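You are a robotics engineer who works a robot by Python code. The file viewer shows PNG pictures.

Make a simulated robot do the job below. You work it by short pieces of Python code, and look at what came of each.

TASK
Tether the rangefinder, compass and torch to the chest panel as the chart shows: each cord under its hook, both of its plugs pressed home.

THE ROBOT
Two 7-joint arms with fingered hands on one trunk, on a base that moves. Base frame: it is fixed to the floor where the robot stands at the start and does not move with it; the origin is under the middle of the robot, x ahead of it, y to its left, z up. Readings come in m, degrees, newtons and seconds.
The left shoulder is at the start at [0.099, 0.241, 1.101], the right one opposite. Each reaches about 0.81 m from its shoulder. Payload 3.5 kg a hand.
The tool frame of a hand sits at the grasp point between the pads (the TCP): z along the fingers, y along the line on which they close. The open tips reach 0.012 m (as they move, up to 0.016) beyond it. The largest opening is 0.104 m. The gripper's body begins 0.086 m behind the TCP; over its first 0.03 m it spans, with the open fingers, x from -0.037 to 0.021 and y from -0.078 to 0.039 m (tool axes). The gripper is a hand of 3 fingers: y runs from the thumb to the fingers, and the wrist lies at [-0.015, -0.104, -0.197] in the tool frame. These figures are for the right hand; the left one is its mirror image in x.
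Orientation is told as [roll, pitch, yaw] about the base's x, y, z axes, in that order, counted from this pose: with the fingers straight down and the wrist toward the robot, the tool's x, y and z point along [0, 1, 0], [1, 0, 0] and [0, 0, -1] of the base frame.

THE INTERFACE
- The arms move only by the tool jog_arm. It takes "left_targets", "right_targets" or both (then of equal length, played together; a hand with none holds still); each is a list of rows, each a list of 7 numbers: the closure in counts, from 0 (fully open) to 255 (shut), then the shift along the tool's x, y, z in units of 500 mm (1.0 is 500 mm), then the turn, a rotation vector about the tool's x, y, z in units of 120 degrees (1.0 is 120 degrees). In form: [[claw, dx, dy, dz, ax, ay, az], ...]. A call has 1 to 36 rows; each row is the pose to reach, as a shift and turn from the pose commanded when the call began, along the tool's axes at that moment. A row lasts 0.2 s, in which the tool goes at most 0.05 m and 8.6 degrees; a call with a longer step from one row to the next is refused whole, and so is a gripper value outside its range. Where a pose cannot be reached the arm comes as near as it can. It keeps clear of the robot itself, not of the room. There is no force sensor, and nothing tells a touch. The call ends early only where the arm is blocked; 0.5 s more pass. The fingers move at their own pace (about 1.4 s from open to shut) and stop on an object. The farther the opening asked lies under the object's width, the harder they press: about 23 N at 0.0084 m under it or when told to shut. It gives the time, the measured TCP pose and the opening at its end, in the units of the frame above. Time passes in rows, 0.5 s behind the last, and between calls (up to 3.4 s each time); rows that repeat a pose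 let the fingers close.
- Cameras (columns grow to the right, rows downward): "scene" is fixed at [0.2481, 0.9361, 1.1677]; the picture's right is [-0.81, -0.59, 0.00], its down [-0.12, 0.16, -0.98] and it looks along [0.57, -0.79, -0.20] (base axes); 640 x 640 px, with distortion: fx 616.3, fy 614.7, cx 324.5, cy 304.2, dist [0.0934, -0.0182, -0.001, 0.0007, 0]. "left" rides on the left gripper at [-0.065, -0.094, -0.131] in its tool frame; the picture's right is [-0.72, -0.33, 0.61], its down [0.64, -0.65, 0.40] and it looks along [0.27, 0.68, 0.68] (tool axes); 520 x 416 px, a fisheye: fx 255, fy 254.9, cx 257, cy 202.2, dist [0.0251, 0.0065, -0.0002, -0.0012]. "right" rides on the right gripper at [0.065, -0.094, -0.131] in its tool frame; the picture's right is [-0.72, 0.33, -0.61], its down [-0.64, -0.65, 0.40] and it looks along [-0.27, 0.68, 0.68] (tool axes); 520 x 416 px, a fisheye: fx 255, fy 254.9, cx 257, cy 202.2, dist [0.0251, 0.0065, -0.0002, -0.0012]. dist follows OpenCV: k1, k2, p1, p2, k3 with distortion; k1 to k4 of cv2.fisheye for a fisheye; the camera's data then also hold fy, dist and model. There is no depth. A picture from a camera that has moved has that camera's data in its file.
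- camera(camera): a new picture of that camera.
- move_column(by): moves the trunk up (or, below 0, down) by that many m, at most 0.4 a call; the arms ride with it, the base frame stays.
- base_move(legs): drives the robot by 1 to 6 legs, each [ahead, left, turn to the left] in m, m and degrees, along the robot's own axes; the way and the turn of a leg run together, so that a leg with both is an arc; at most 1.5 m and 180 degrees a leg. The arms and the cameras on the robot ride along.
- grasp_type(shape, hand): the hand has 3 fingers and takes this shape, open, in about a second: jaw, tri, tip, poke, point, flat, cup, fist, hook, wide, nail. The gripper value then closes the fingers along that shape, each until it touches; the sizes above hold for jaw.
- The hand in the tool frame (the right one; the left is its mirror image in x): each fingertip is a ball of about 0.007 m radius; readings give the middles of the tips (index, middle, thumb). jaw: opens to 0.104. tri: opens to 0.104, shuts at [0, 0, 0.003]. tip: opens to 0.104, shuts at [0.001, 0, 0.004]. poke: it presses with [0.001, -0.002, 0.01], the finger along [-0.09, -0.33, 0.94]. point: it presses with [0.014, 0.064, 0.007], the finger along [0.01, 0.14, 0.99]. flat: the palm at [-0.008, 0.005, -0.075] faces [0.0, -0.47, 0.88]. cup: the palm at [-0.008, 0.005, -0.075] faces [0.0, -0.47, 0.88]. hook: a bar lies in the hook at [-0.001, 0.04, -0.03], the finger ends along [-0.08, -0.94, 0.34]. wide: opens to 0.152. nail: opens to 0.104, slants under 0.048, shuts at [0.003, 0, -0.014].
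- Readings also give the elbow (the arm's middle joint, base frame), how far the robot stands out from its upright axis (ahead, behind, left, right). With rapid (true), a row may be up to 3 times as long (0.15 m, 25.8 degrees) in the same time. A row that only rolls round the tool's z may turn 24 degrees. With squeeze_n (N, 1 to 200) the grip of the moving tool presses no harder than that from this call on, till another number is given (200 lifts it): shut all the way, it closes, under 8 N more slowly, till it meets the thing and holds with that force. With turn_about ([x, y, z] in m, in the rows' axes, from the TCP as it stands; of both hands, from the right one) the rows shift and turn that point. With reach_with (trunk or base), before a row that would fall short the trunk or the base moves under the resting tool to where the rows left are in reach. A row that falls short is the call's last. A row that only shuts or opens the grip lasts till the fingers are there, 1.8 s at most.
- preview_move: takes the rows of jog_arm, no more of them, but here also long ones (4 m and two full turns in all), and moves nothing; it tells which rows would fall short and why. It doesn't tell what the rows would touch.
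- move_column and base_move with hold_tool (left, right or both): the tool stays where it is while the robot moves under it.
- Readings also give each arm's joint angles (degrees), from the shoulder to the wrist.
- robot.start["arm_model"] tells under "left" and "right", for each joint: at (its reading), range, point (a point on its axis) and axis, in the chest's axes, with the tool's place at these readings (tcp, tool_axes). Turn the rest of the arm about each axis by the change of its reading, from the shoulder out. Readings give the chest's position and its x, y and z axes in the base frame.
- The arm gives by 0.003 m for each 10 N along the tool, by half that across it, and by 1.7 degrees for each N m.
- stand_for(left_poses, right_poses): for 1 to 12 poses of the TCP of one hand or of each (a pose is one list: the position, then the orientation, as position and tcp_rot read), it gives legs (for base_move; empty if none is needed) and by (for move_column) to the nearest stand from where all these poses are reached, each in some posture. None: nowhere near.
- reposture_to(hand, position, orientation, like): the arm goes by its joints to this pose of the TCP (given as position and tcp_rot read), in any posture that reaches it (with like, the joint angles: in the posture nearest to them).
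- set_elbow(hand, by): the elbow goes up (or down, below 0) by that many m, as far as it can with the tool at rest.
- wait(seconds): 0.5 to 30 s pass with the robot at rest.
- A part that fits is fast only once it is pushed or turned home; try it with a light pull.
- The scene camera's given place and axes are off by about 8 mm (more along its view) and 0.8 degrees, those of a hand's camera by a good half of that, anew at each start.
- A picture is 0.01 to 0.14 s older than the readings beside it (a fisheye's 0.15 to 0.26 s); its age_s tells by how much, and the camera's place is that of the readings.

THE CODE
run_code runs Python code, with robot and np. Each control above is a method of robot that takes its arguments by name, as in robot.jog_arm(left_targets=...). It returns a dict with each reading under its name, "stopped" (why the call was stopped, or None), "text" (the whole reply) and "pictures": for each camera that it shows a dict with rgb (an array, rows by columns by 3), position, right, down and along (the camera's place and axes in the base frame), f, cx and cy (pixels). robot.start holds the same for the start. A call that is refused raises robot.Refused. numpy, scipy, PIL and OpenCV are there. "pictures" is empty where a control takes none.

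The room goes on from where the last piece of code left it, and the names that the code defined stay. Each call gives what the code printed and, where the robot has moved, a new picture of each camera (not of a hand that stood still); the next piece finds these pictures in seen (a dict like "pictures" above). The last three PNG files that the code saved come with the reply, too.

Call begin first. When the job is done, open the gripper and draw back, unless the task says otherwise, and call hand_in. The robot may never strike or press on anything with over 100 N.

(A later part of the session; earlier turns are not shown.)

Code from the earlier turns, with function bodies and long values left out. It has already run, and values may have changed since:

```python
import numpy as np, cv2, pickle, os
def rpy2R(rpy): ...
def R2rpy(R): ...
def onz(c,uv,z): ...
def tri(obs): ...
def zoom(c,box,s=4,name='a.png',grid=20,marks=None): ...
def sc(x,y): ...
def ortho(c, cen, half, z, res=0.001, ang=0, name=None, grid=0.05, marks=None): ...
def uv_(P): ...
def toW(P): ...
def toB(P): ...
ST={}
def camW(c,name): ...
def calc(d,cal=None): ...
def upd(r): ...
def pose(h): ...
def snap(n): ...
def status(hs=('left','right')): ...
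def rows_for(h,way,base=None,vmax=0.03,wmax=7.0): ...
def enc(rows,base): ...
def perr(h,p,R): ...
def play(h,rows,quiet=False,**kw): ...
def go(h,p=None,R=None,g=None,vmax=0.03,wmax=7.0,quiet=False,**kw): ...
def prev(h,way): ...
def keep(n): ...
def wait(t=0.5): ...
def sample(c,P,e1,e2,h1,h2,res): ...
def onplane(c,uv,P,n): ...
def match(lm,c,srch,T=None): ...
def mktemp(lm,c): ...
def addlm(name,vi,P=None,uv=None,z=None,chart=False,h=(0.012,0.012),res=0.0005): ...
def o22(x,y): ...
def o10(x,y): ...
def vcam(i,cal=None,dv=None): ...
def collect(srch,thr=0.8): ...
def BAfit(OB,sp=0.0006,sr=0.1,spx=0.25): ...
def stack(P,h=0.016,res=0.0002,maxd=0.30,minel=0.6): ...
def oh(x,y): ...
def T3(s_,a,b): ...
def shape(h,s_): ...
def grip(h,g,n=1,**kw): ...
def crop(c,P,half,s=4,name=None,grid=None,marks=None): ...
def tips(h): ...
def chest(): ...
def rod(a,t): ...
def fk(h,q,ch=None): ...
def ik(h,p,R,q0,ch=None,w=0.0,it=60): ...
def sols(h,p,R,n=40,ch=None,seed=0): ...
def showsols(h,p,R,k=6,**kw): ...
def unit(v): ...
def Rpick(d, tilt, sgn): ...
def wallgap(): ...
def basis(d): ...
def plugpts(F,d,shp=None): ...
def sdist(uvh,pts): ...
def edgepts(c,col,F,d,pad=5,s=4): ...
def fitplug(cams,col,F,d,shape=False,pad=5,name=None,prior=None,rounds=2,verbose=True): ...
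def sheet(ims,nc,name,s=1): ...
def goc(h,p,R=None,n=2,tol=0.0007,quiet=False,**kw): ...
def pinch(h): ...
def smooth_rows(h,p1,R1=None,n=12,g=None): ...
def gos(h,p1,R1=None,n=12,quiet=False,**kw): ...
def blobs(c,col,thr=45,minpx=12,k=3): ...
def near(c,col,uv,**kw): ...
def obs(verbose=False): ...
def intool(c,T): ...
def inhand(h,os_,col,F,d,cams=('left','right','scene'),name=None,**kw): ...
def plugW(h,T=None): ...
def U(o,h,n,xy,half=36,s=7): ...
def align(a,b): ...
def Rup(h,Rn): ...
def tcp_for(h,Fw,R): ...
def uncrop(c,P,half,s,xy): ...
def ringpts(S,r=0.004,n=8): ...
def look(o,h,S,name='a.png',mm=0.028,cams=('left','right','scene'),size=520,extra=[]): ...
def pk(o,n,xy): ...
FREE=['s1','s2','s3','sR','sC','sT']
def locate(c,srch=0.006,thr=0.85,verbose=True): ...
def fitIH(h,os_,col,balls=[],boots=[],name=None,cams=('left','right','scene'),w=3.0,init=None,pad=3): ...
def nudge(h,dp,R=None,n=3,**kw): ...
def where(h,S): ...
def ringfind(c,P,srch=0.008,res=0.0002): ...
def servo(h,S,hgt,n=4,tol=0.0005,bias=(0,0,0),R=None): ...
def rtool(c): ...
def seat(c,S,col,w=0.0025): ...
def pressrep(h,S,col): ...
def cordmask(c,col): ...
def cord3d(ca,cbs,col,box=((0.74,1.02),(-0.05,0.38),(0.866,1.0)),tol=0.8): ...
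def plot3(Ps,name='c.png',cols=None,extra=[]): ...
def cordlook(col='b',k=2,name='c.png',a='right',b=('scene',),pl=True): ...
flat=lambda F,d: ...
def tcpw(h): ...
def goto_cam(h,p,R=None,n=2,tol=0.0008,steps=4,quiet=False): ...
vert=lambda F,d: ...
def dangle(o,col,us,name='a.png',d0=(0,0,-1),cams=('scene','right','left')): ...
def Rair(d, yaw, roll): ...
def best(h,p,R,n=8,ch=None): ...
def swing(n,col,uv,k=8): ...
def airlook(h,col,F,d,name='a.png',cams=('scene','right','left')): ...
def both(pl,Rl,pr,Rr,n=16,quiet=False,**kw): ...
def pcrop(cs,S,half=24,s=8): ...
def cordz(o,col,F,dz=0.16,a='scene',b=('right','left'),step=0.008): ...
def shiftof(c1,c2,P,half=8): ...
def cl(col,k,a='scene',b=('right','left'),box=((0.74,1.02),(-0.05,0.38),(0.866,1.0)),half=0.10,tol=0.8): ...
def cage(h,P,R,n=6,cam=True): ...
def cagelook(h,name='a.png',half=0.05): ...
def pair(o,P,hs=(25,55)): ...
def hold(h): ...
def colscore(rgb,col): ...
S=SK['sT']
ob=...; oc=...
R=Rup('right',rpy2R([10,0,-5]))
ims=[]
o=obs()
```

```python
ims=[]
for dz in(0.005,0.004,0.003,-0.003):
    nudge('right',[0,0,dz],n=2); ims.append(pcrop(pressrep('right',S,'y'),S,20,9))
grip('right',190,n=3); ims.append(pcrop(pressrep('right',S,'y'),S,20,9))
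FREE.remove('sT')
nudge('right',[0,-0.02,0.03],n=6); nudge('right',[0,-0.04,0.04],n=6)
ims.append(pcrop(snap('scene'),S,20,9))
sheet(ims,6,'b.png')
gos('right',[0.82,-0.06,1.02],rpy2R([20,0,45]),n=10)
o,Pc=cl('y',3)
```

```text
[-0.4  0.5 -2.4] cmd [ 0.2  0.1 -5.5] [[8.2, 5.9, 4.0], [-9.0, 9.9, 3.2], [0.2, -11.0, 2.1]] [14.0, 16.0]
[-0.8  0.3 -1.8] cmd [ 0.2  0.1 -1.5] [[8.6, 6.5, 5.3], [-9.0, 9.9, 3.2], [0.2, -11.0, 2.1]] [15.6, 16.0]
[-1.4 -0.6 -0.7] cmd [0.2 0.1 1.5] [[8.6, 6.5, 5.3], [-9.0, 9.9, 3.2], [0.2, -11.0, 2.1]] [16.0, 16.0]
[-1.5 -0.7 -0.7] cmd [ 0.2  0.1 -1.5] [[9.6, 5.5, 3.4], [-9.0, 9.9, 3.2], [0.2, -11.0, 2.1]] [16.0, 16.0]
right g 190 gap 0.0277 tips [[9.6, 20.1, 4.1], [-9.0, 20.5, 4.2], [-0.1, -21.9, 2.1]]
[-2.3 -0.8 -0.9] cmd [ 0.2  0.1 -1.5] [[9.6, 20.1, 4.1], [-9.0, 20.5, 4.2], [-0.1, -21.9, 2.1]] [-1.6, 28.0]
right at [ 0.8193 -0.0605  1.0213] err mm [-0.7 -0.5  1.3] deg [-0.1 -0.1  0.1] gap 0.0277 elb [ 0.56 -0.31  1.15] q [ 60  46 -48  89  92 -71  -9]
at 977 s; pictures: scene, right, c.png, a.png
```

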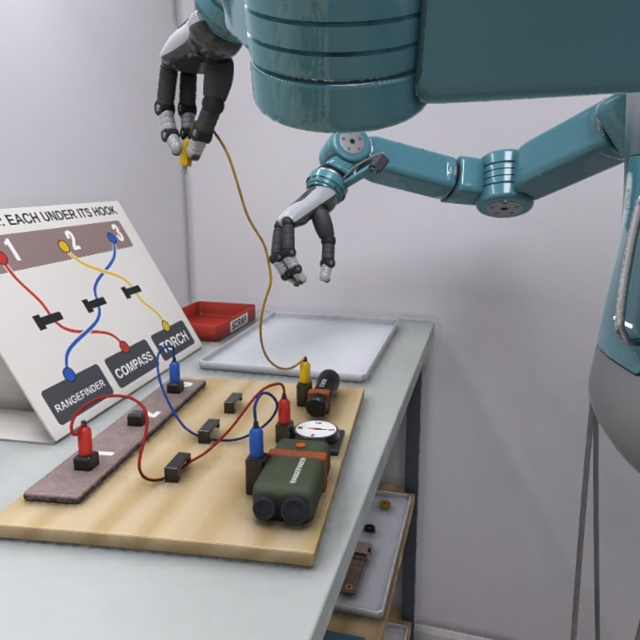

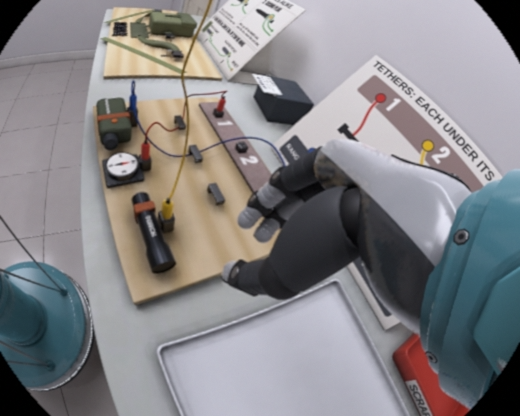

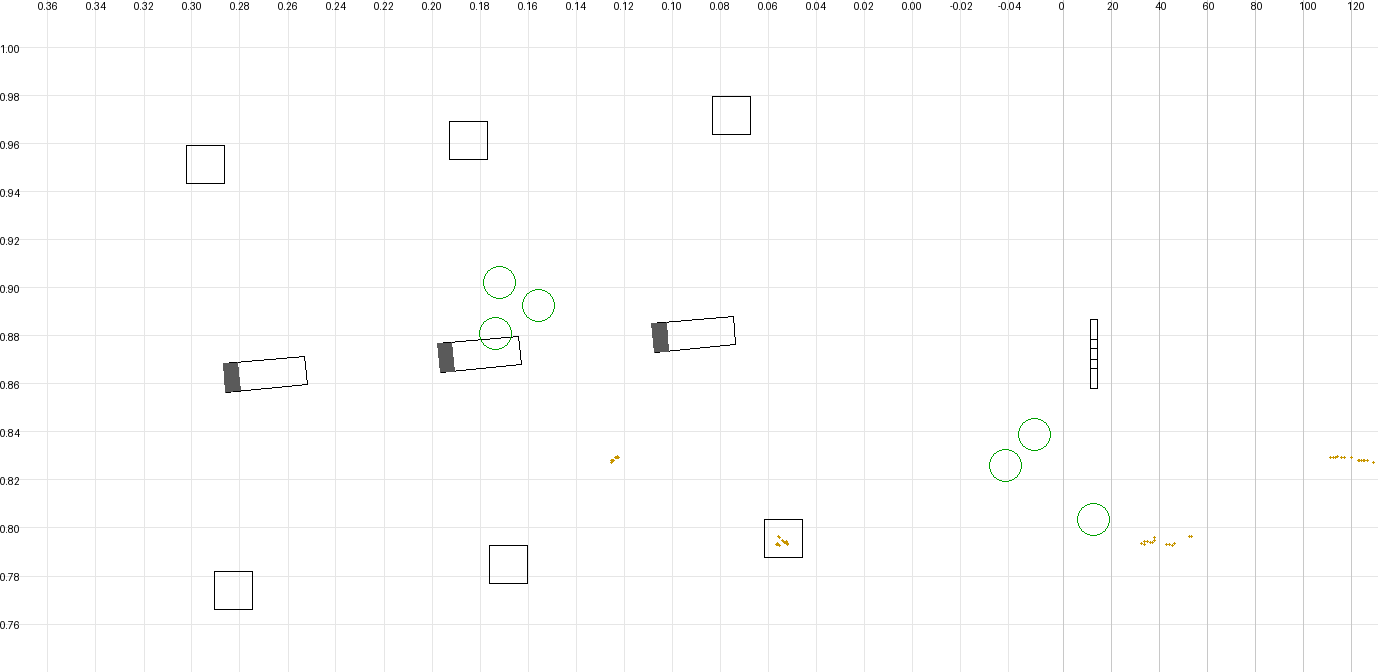

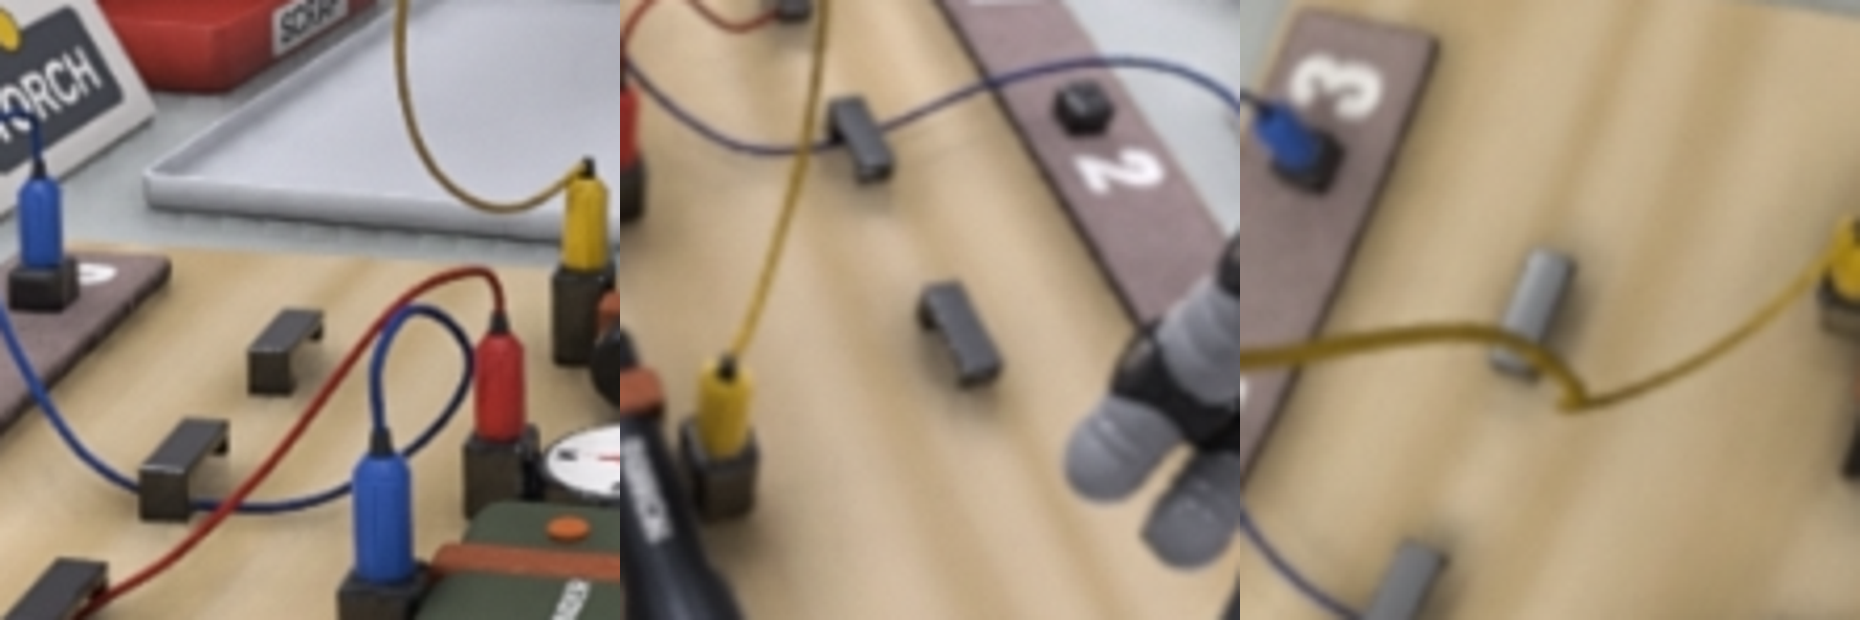

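```python
def cordmask(c,col):
    f=cv2.resize(c['rgb'].astype(np.float32),None,fx=2,fy=2,interpolation=cv2.INTER_CUBIC); r,g,b=f[...,0],f[...,1],f[...,2]; s=r+g+b+30
    if col=='b': sc_=(b-r)/s
    elif col=='r': sc_=(r-g-0.6*np.maximum(g-b,0))/s
    else: sc_=cv2.GaussianBlur((np.minimum(r,g)-b)/s,(0,0),1.0)
    th=sc_-cv2.morphologyEx(sc_,cv2.MORPH_OPEN,cv2.getStructuringElement(cv2.MORPH_ELLIPSE,(17,17)))
    if col=='y': m=(th>0.028)&(sc_>0.035)&(r-g<0.4*r)
    else: m=(th>0.04)&(sc_>(0.0 if col=='b' else 0.05))
    g_=cv2.GaussianBlur(th,(0,0),1.5); ridge=m&((g_>=np.maximum(np.roll(g_,1,0),np.roll(g_,-1,0)))|(g_>=np.maximum(np.roll(g_,1,1),np.roll(g_,-1,1))))&(g_>0.85*cv2.dilate(g_,np.ones((5,5))))
    return ridge
gos('right',[0.78,-0.09,1.02],rpy2R([25,0,25]),n=8)
ok=gos('left',[0.925,0.06,1.12],rpy2R([0,-10,-40]),n=16)
o,Pc=cl('y',3,tol=1.1,box=((0.74,1.02),(-0.05,0.38),(0.864,1.0)))
```

```text
right at [ 0.7794 -0.0897  1.0218] err mm [-0.6  0.3  1.8] deg [ 0.3 -0.1 -0.2] gap 0.0277 elb [ 0.48 -0.36  1.16] q [ 48  62 -44 108  87 -57  16]
left at [0.9226 0.0592 1.1194] err mm [-2.4 -0.8 -0.6] deg [ 0.  -0.1  0.1] gap 0.0043 elb [0.67 0.38 1.23] q [ 86   5 -68  68  57 -61  21]
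at 983 s; pictures: scene, right, left, c.png, a.png
```

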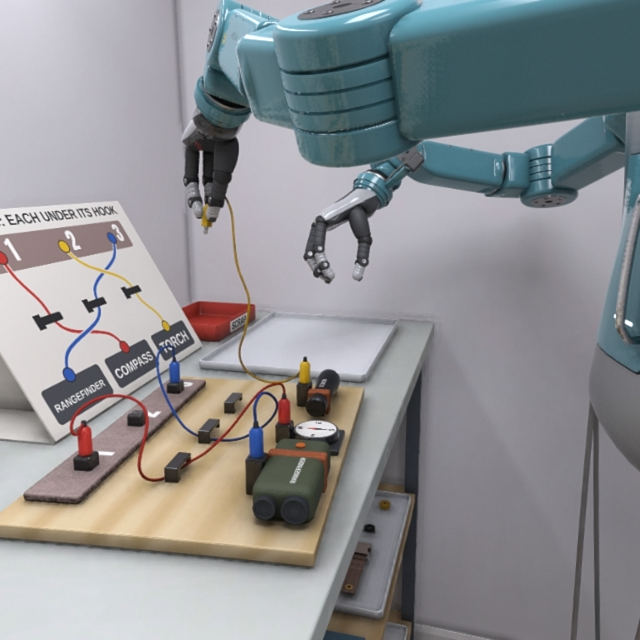

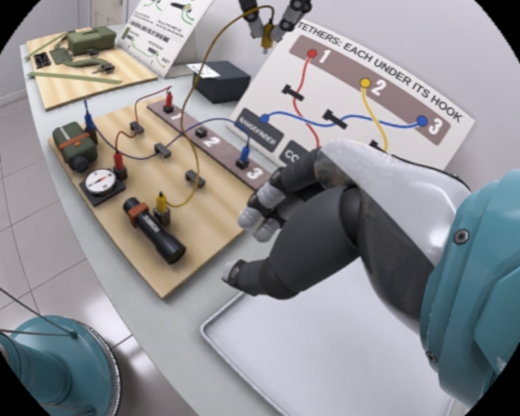

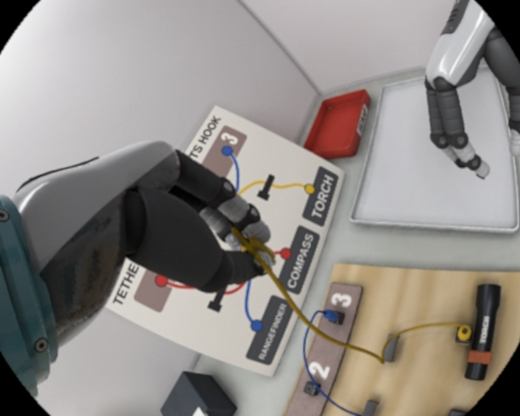

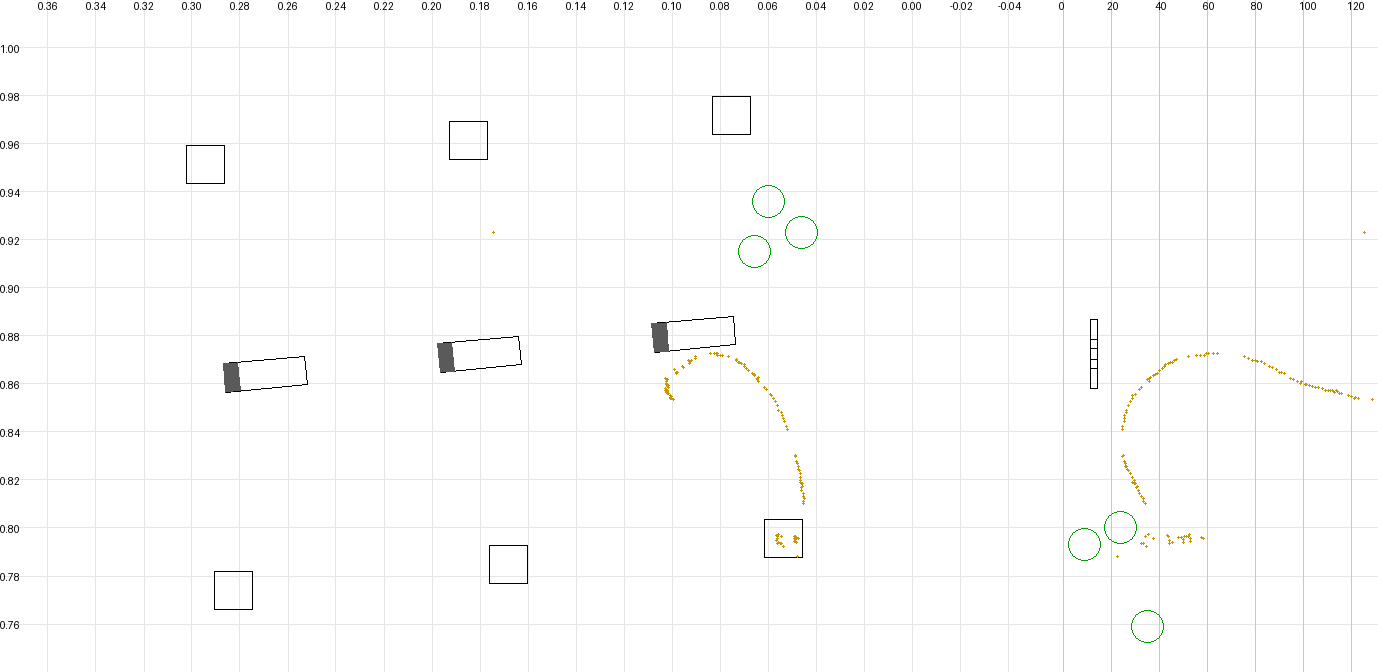

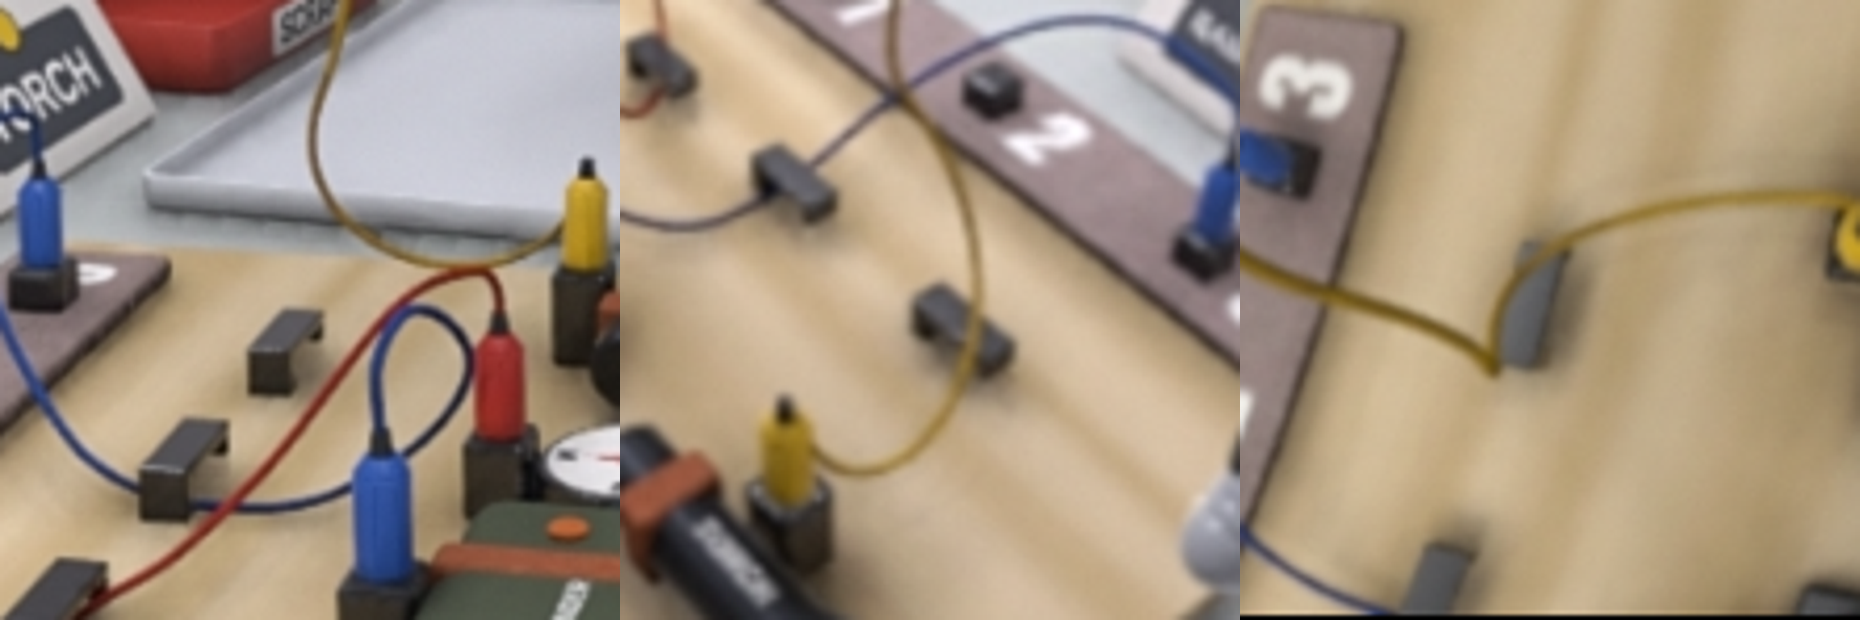

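```python
prev('left',[([0.96,0.03,1.05],rpy2R([0,-15,-35]))])
ok=gos('left',[0.96,0.03,1.055],rpy2R([0,-15,-35]),n=16)
def cly(**k): return cl('y',3,tol=1.1,box=((0.74,1.02),(-0.05,0.38),(0.864,1.0)),**k)
o,Pc=cly()
```

```text
2 every row is in reach
left fingertips at the last pose, as now bent (base frame): [[0.888, 0.367, 1.048], [0.892, 0.385, 1.048], [0.872, 0.38, 1.044]]
left at [0.9581 0.0308 1.0555] err mm [-1.9  0.8  0.5] deg [ 0.   0.2 -0.1] gap 0.0043 elb [0.66 0.34 1.21] q [ 84  -2 -77  54  52 -46  28]
at 987 s; pictures: scene, left, c.png, a.png
```

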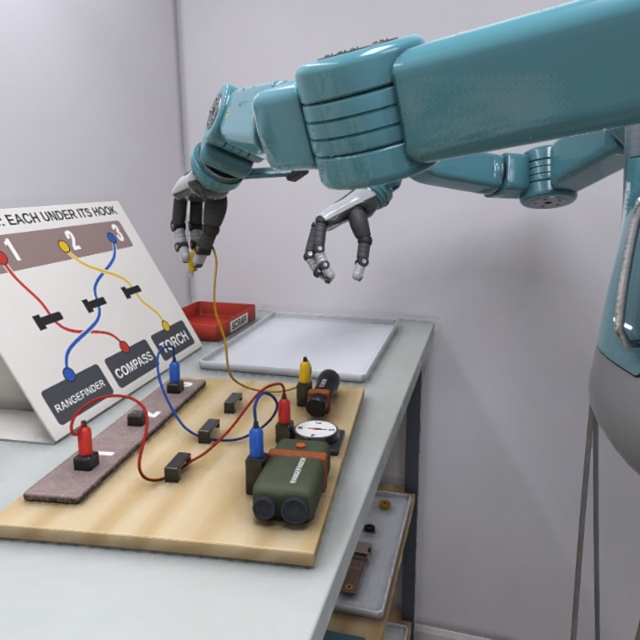

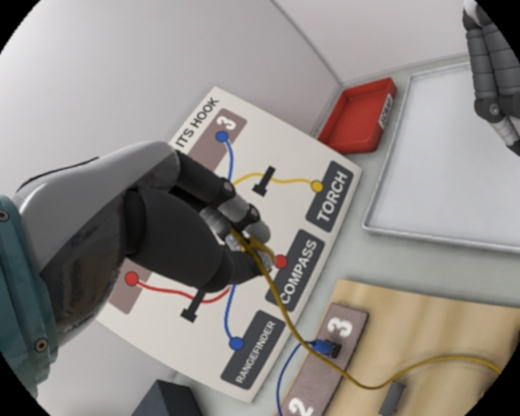

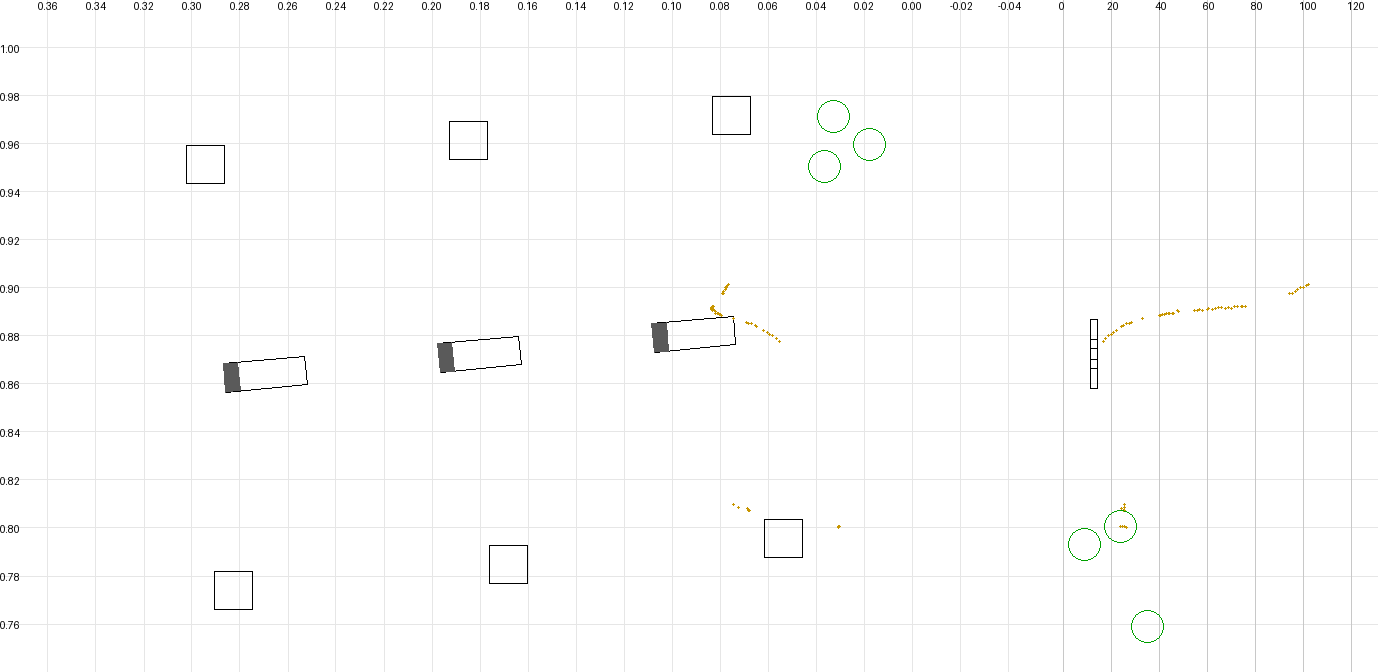

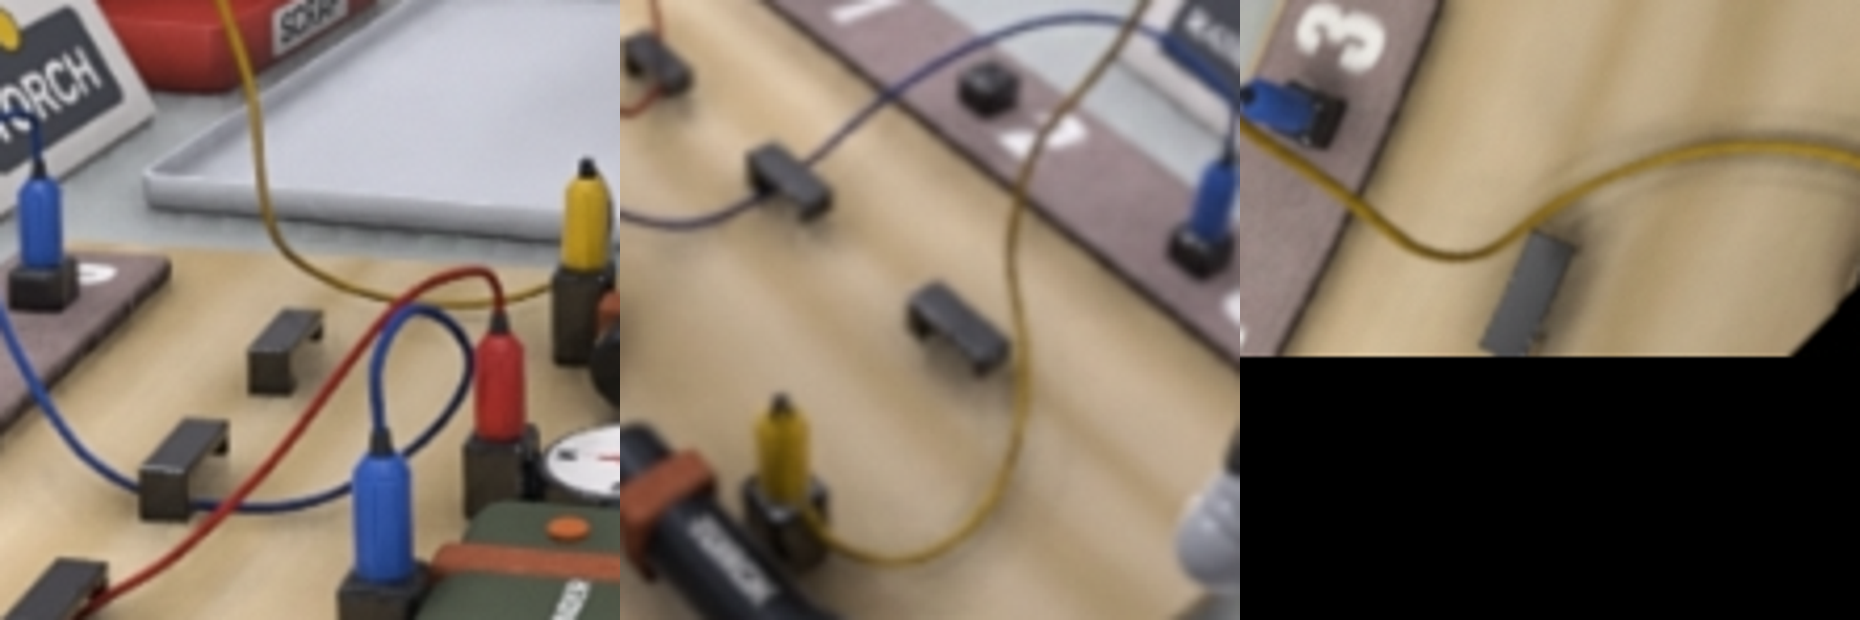

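```python
ok=gos('left',[0.975,0.018,1.01],rpy2R([0,-18,-35]),n=12)
o,Pc=cly()
```

```text
left at [0.971  0.0167 1.0104] err mm [-4.  -1.3  0.4] deg [-0.   0.5 -0.2] gap 0.0043 elb [0.65 0.32 1.2 ] q [ 82  -6 -86  44  54 -33  29]
at 989 s; pictures: scene, left, c.png, a.png
```

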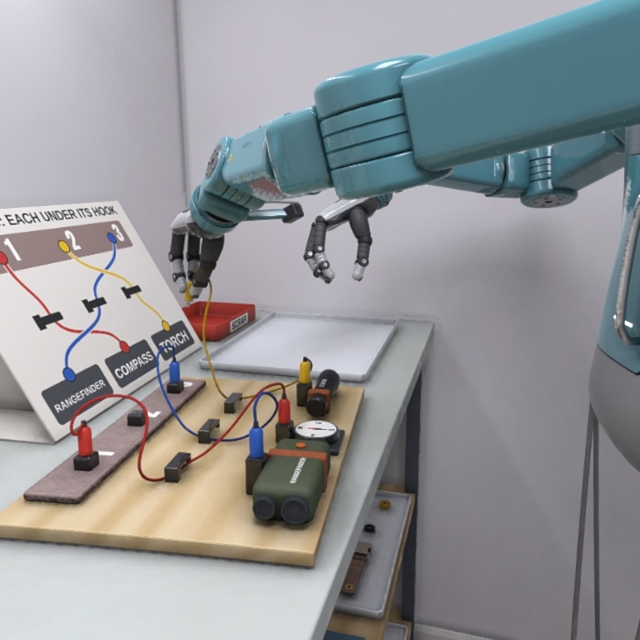

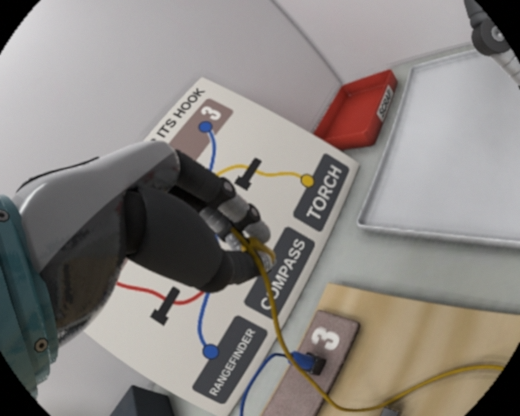

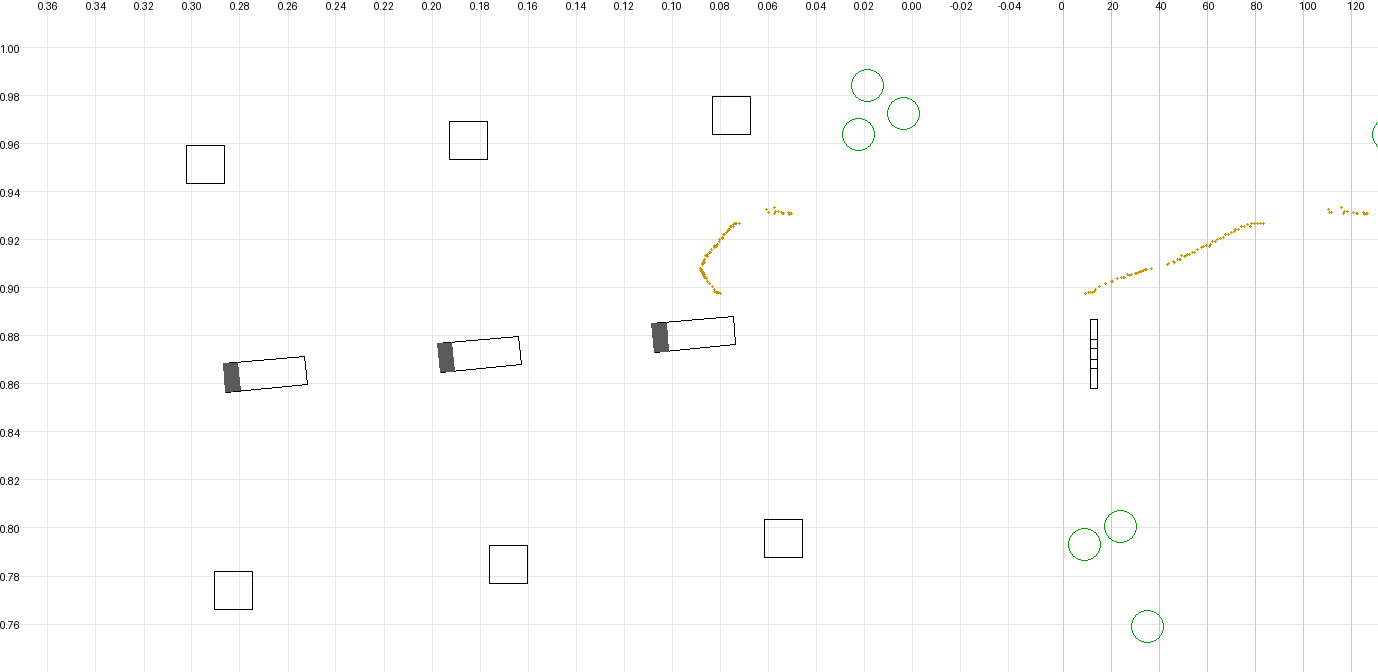

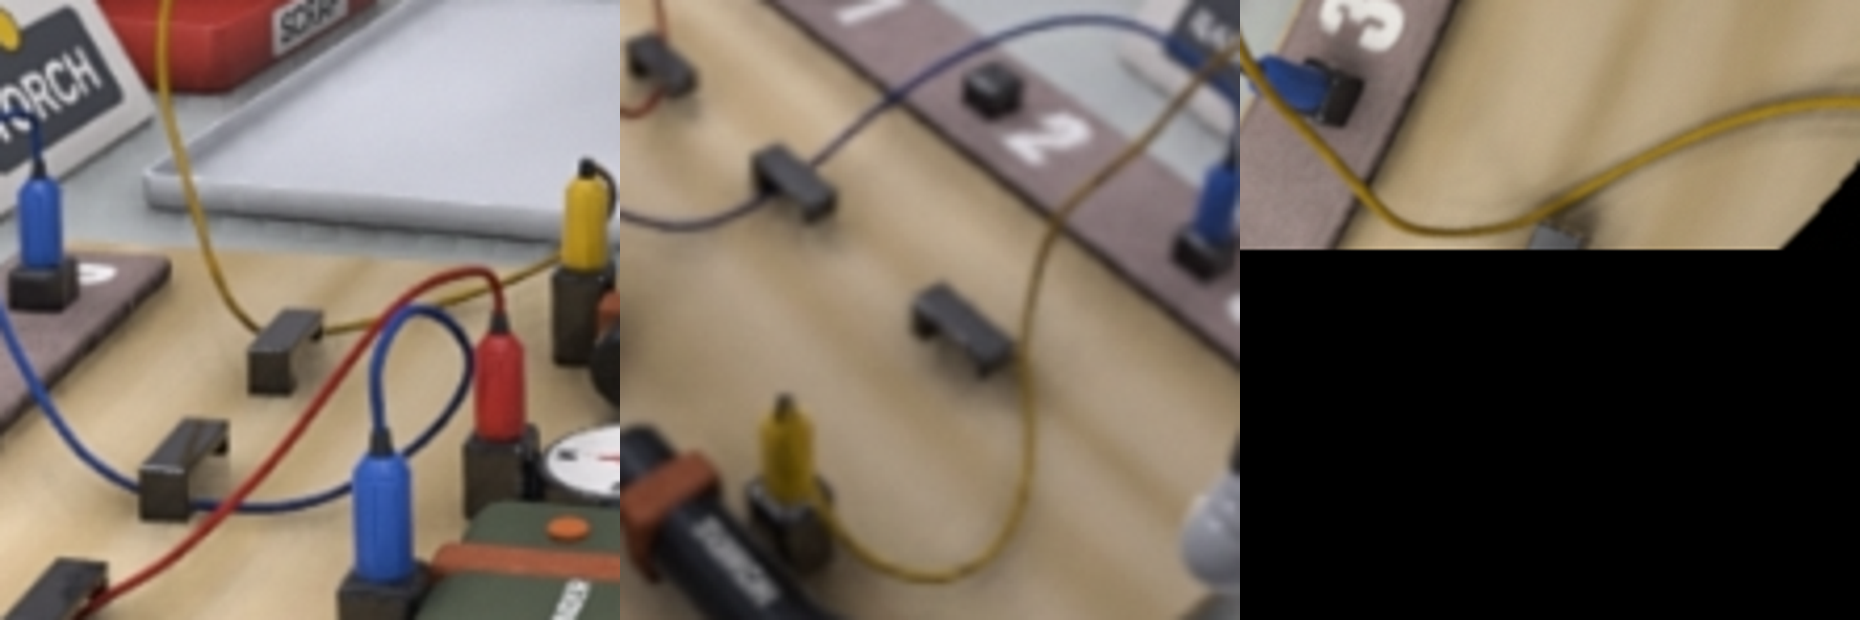

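```python
gos('right',[0.80,-0.05,0.97],rpy2R([30,0,20]),n=8)
ok=gos('left',[0.968,0.06,1.0],rpy2R([0,-18,-35]),n=12)
o,Pc=cly(half=0.06)
```

```text
right at [ 0.7995 -0.052   0.9692] err mm [-0.5 -2.  -0.8] deg [ 0.  -0.1 -0.1] gap 0.0277 elb [ 0.5  -0.34  1.13] q [ 44  54 -47 102  79 -51  21]
left at [0.9654 0.0593 0.9991] err mm [-2.6 -0.7 -0.9] deg [-0.1  0.4 -0.2] gap 0.0043 elb [0.65 0.37 1.19] q [ 81   4 -87  57  50 -34  34]
at 994 s; pictures: scene, right, left, c.png, a.png
```

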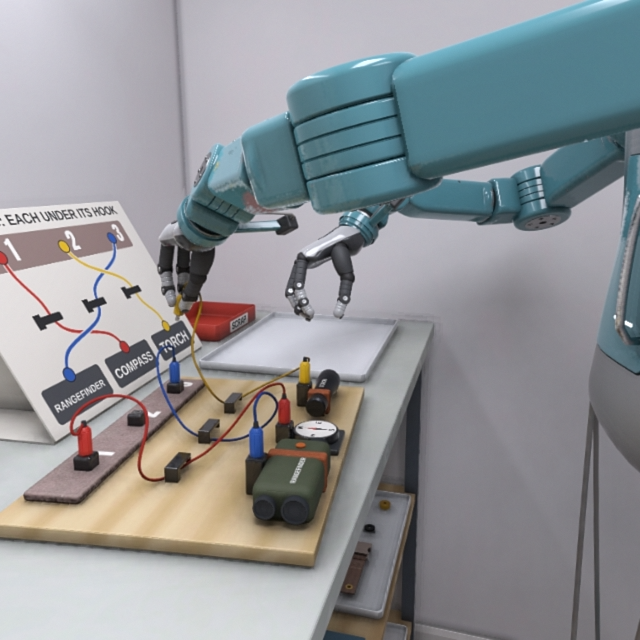

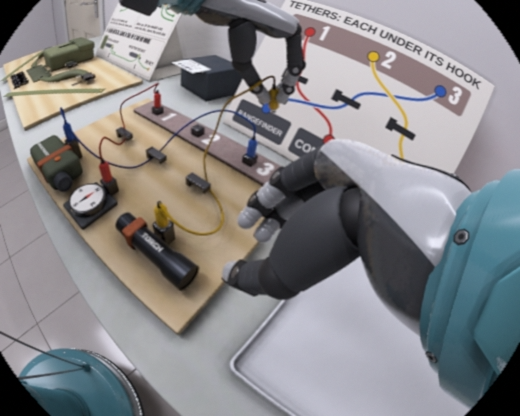

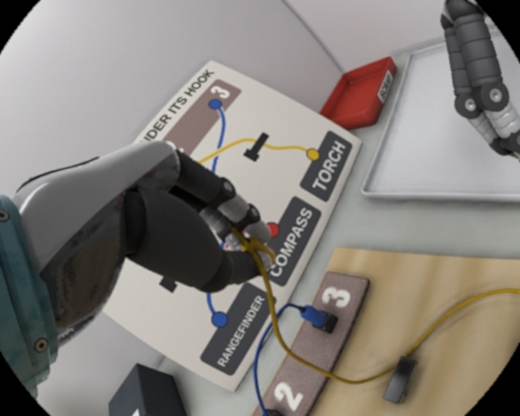

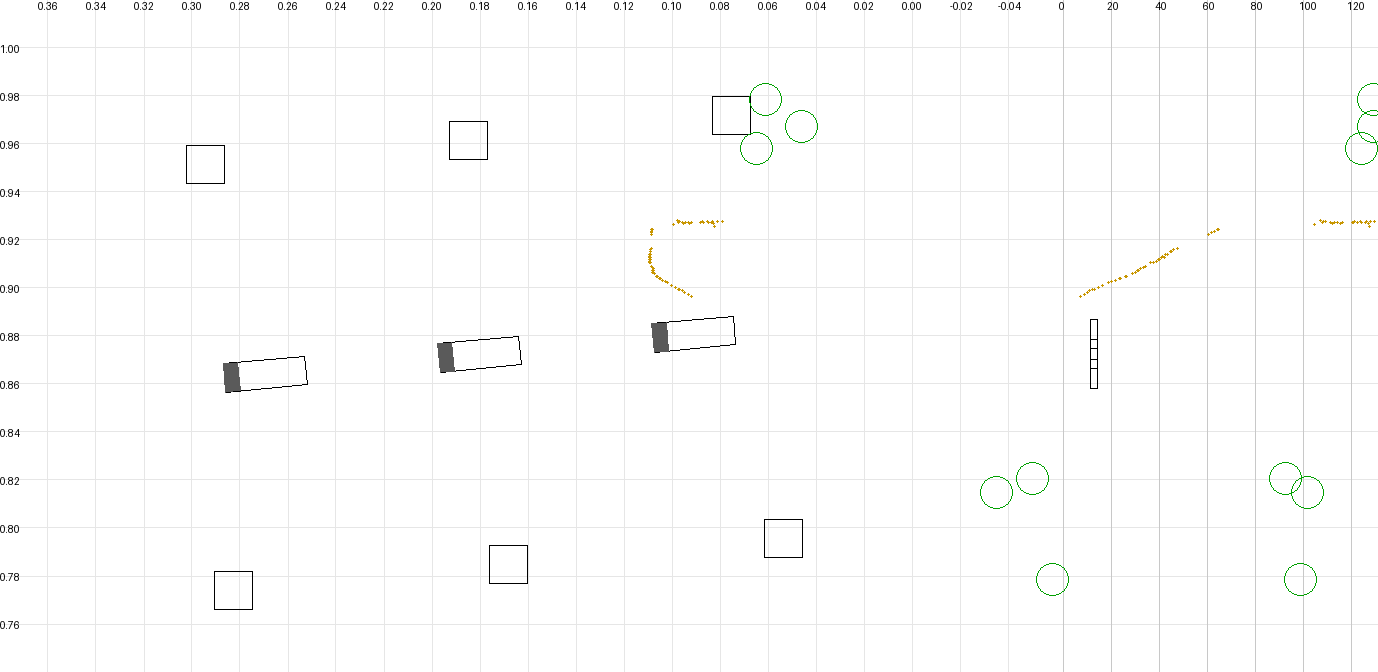

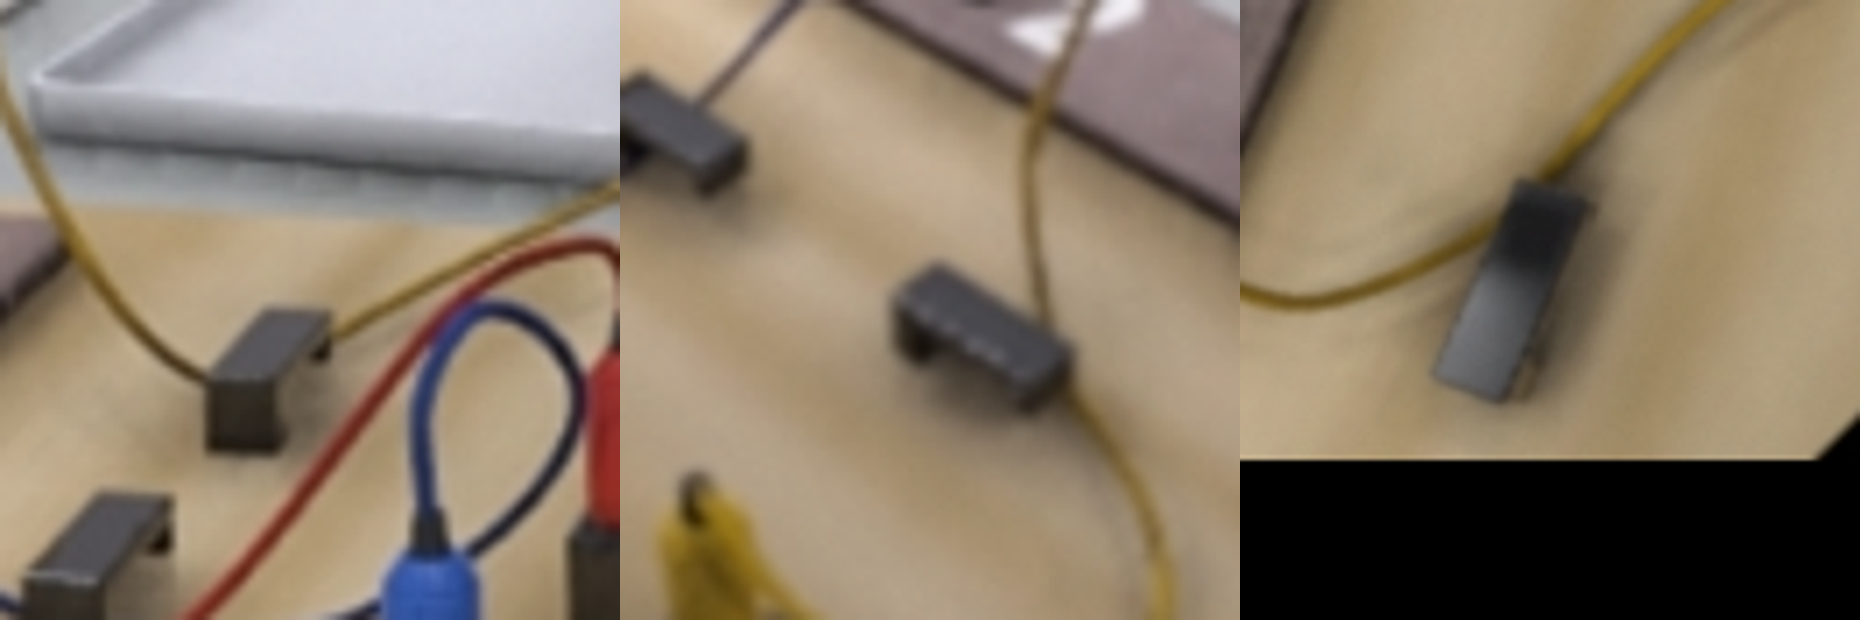

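```python
ok=gos('left',[0.95,0.115,0.995],rpy2R([0,-15,-35]),n=12)
o,Pc=cly(half=0.06)
```

```text
left at [0.9456 0.1151 0.994 ] err mm [-4.4  0.1 -1. ] deg [0.  0.2 0.1] gap 0.0043 elb [0.65 0.43 1.19] q [ 80  15 -87  70  51 -38  35]
at 996 s; pictures: scene, left, c.png, a.png
```

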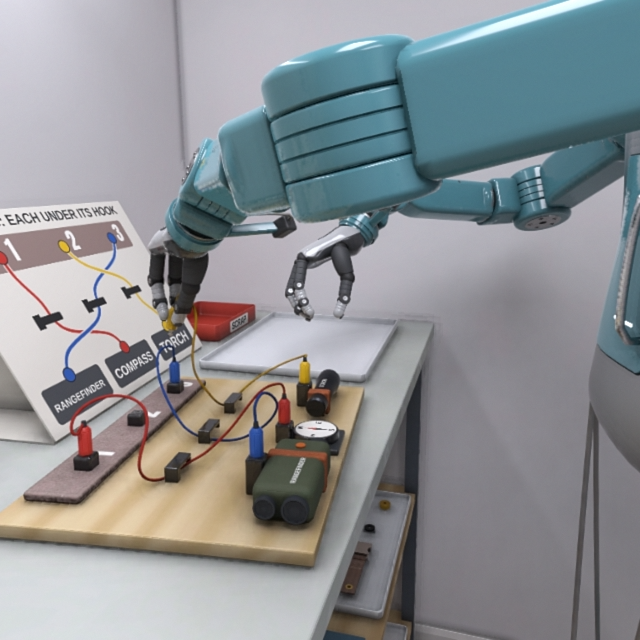

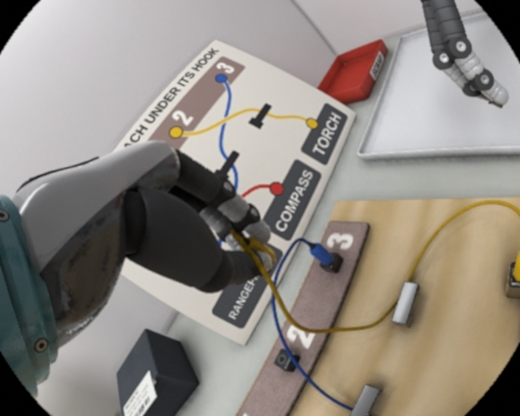

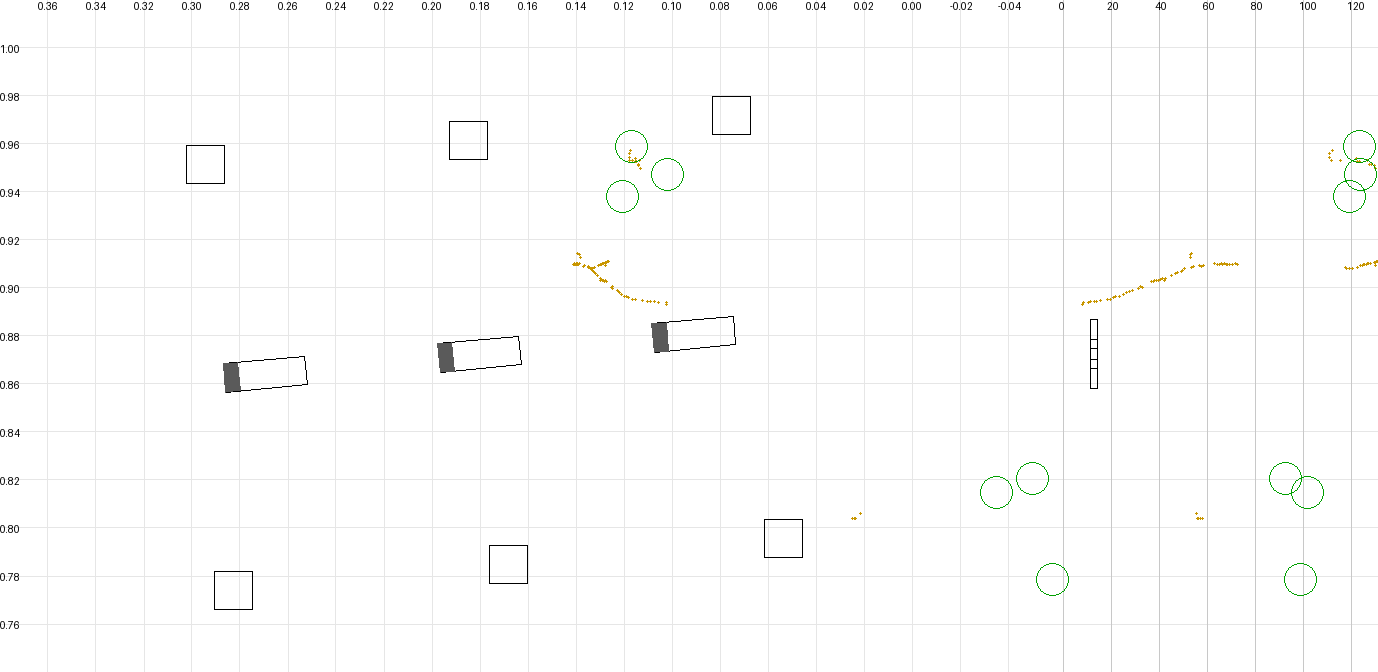

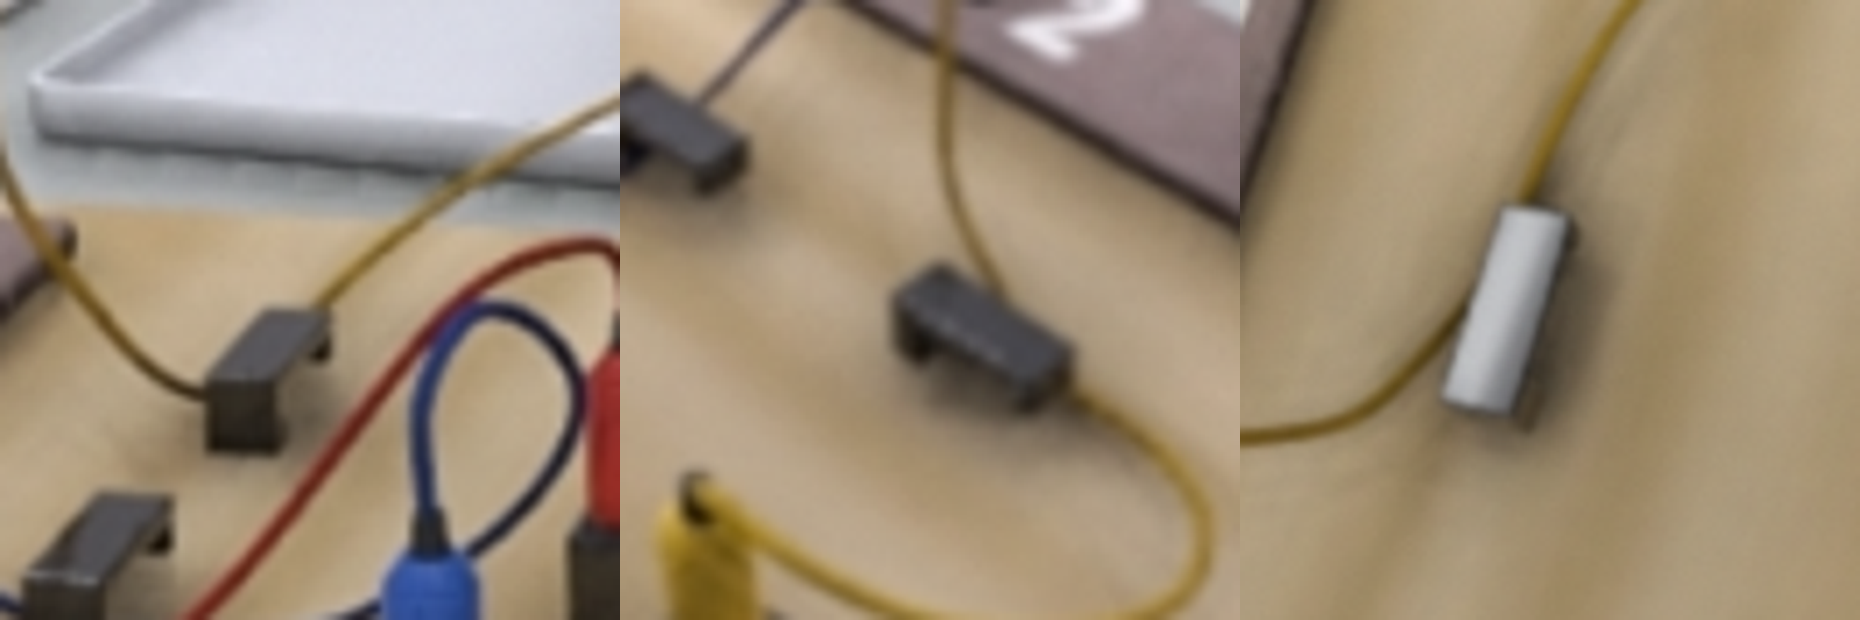

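```python
ok=gos('left',[0.935,0.17,1.01],rpy2R([0,-12,-35]),n=12)
o,Pc=cly(half=0.06); import shutil; shutil.copy('a.png','b.png')
ok=gos('left',[0.925,0.21,1.022],rpy2R([0,-12,-35]),n=12)
o,Pc=cly(half=0.06)
```

```text
left at [0.9329 0.1694 1.0106] err mm [-2.1 -0.6  0.6] deg [-0.1 -0.  -0. ] gap 0.0043 elb [0.64 0.48 1.21] q [ 83  24 -88  79  57 -41  32]
left at [0.9235 0.2095 1.0216] err mm [-1.5 -0.5 -0.4] deg [-0.2  0.   0.1] gap 0.0043 elb [0.63 0.51 1.21] q [ 84  32 -87  86  59 -41  30]
at 1002 s; pictures: scene, left, b.png, c.png, a.png
```

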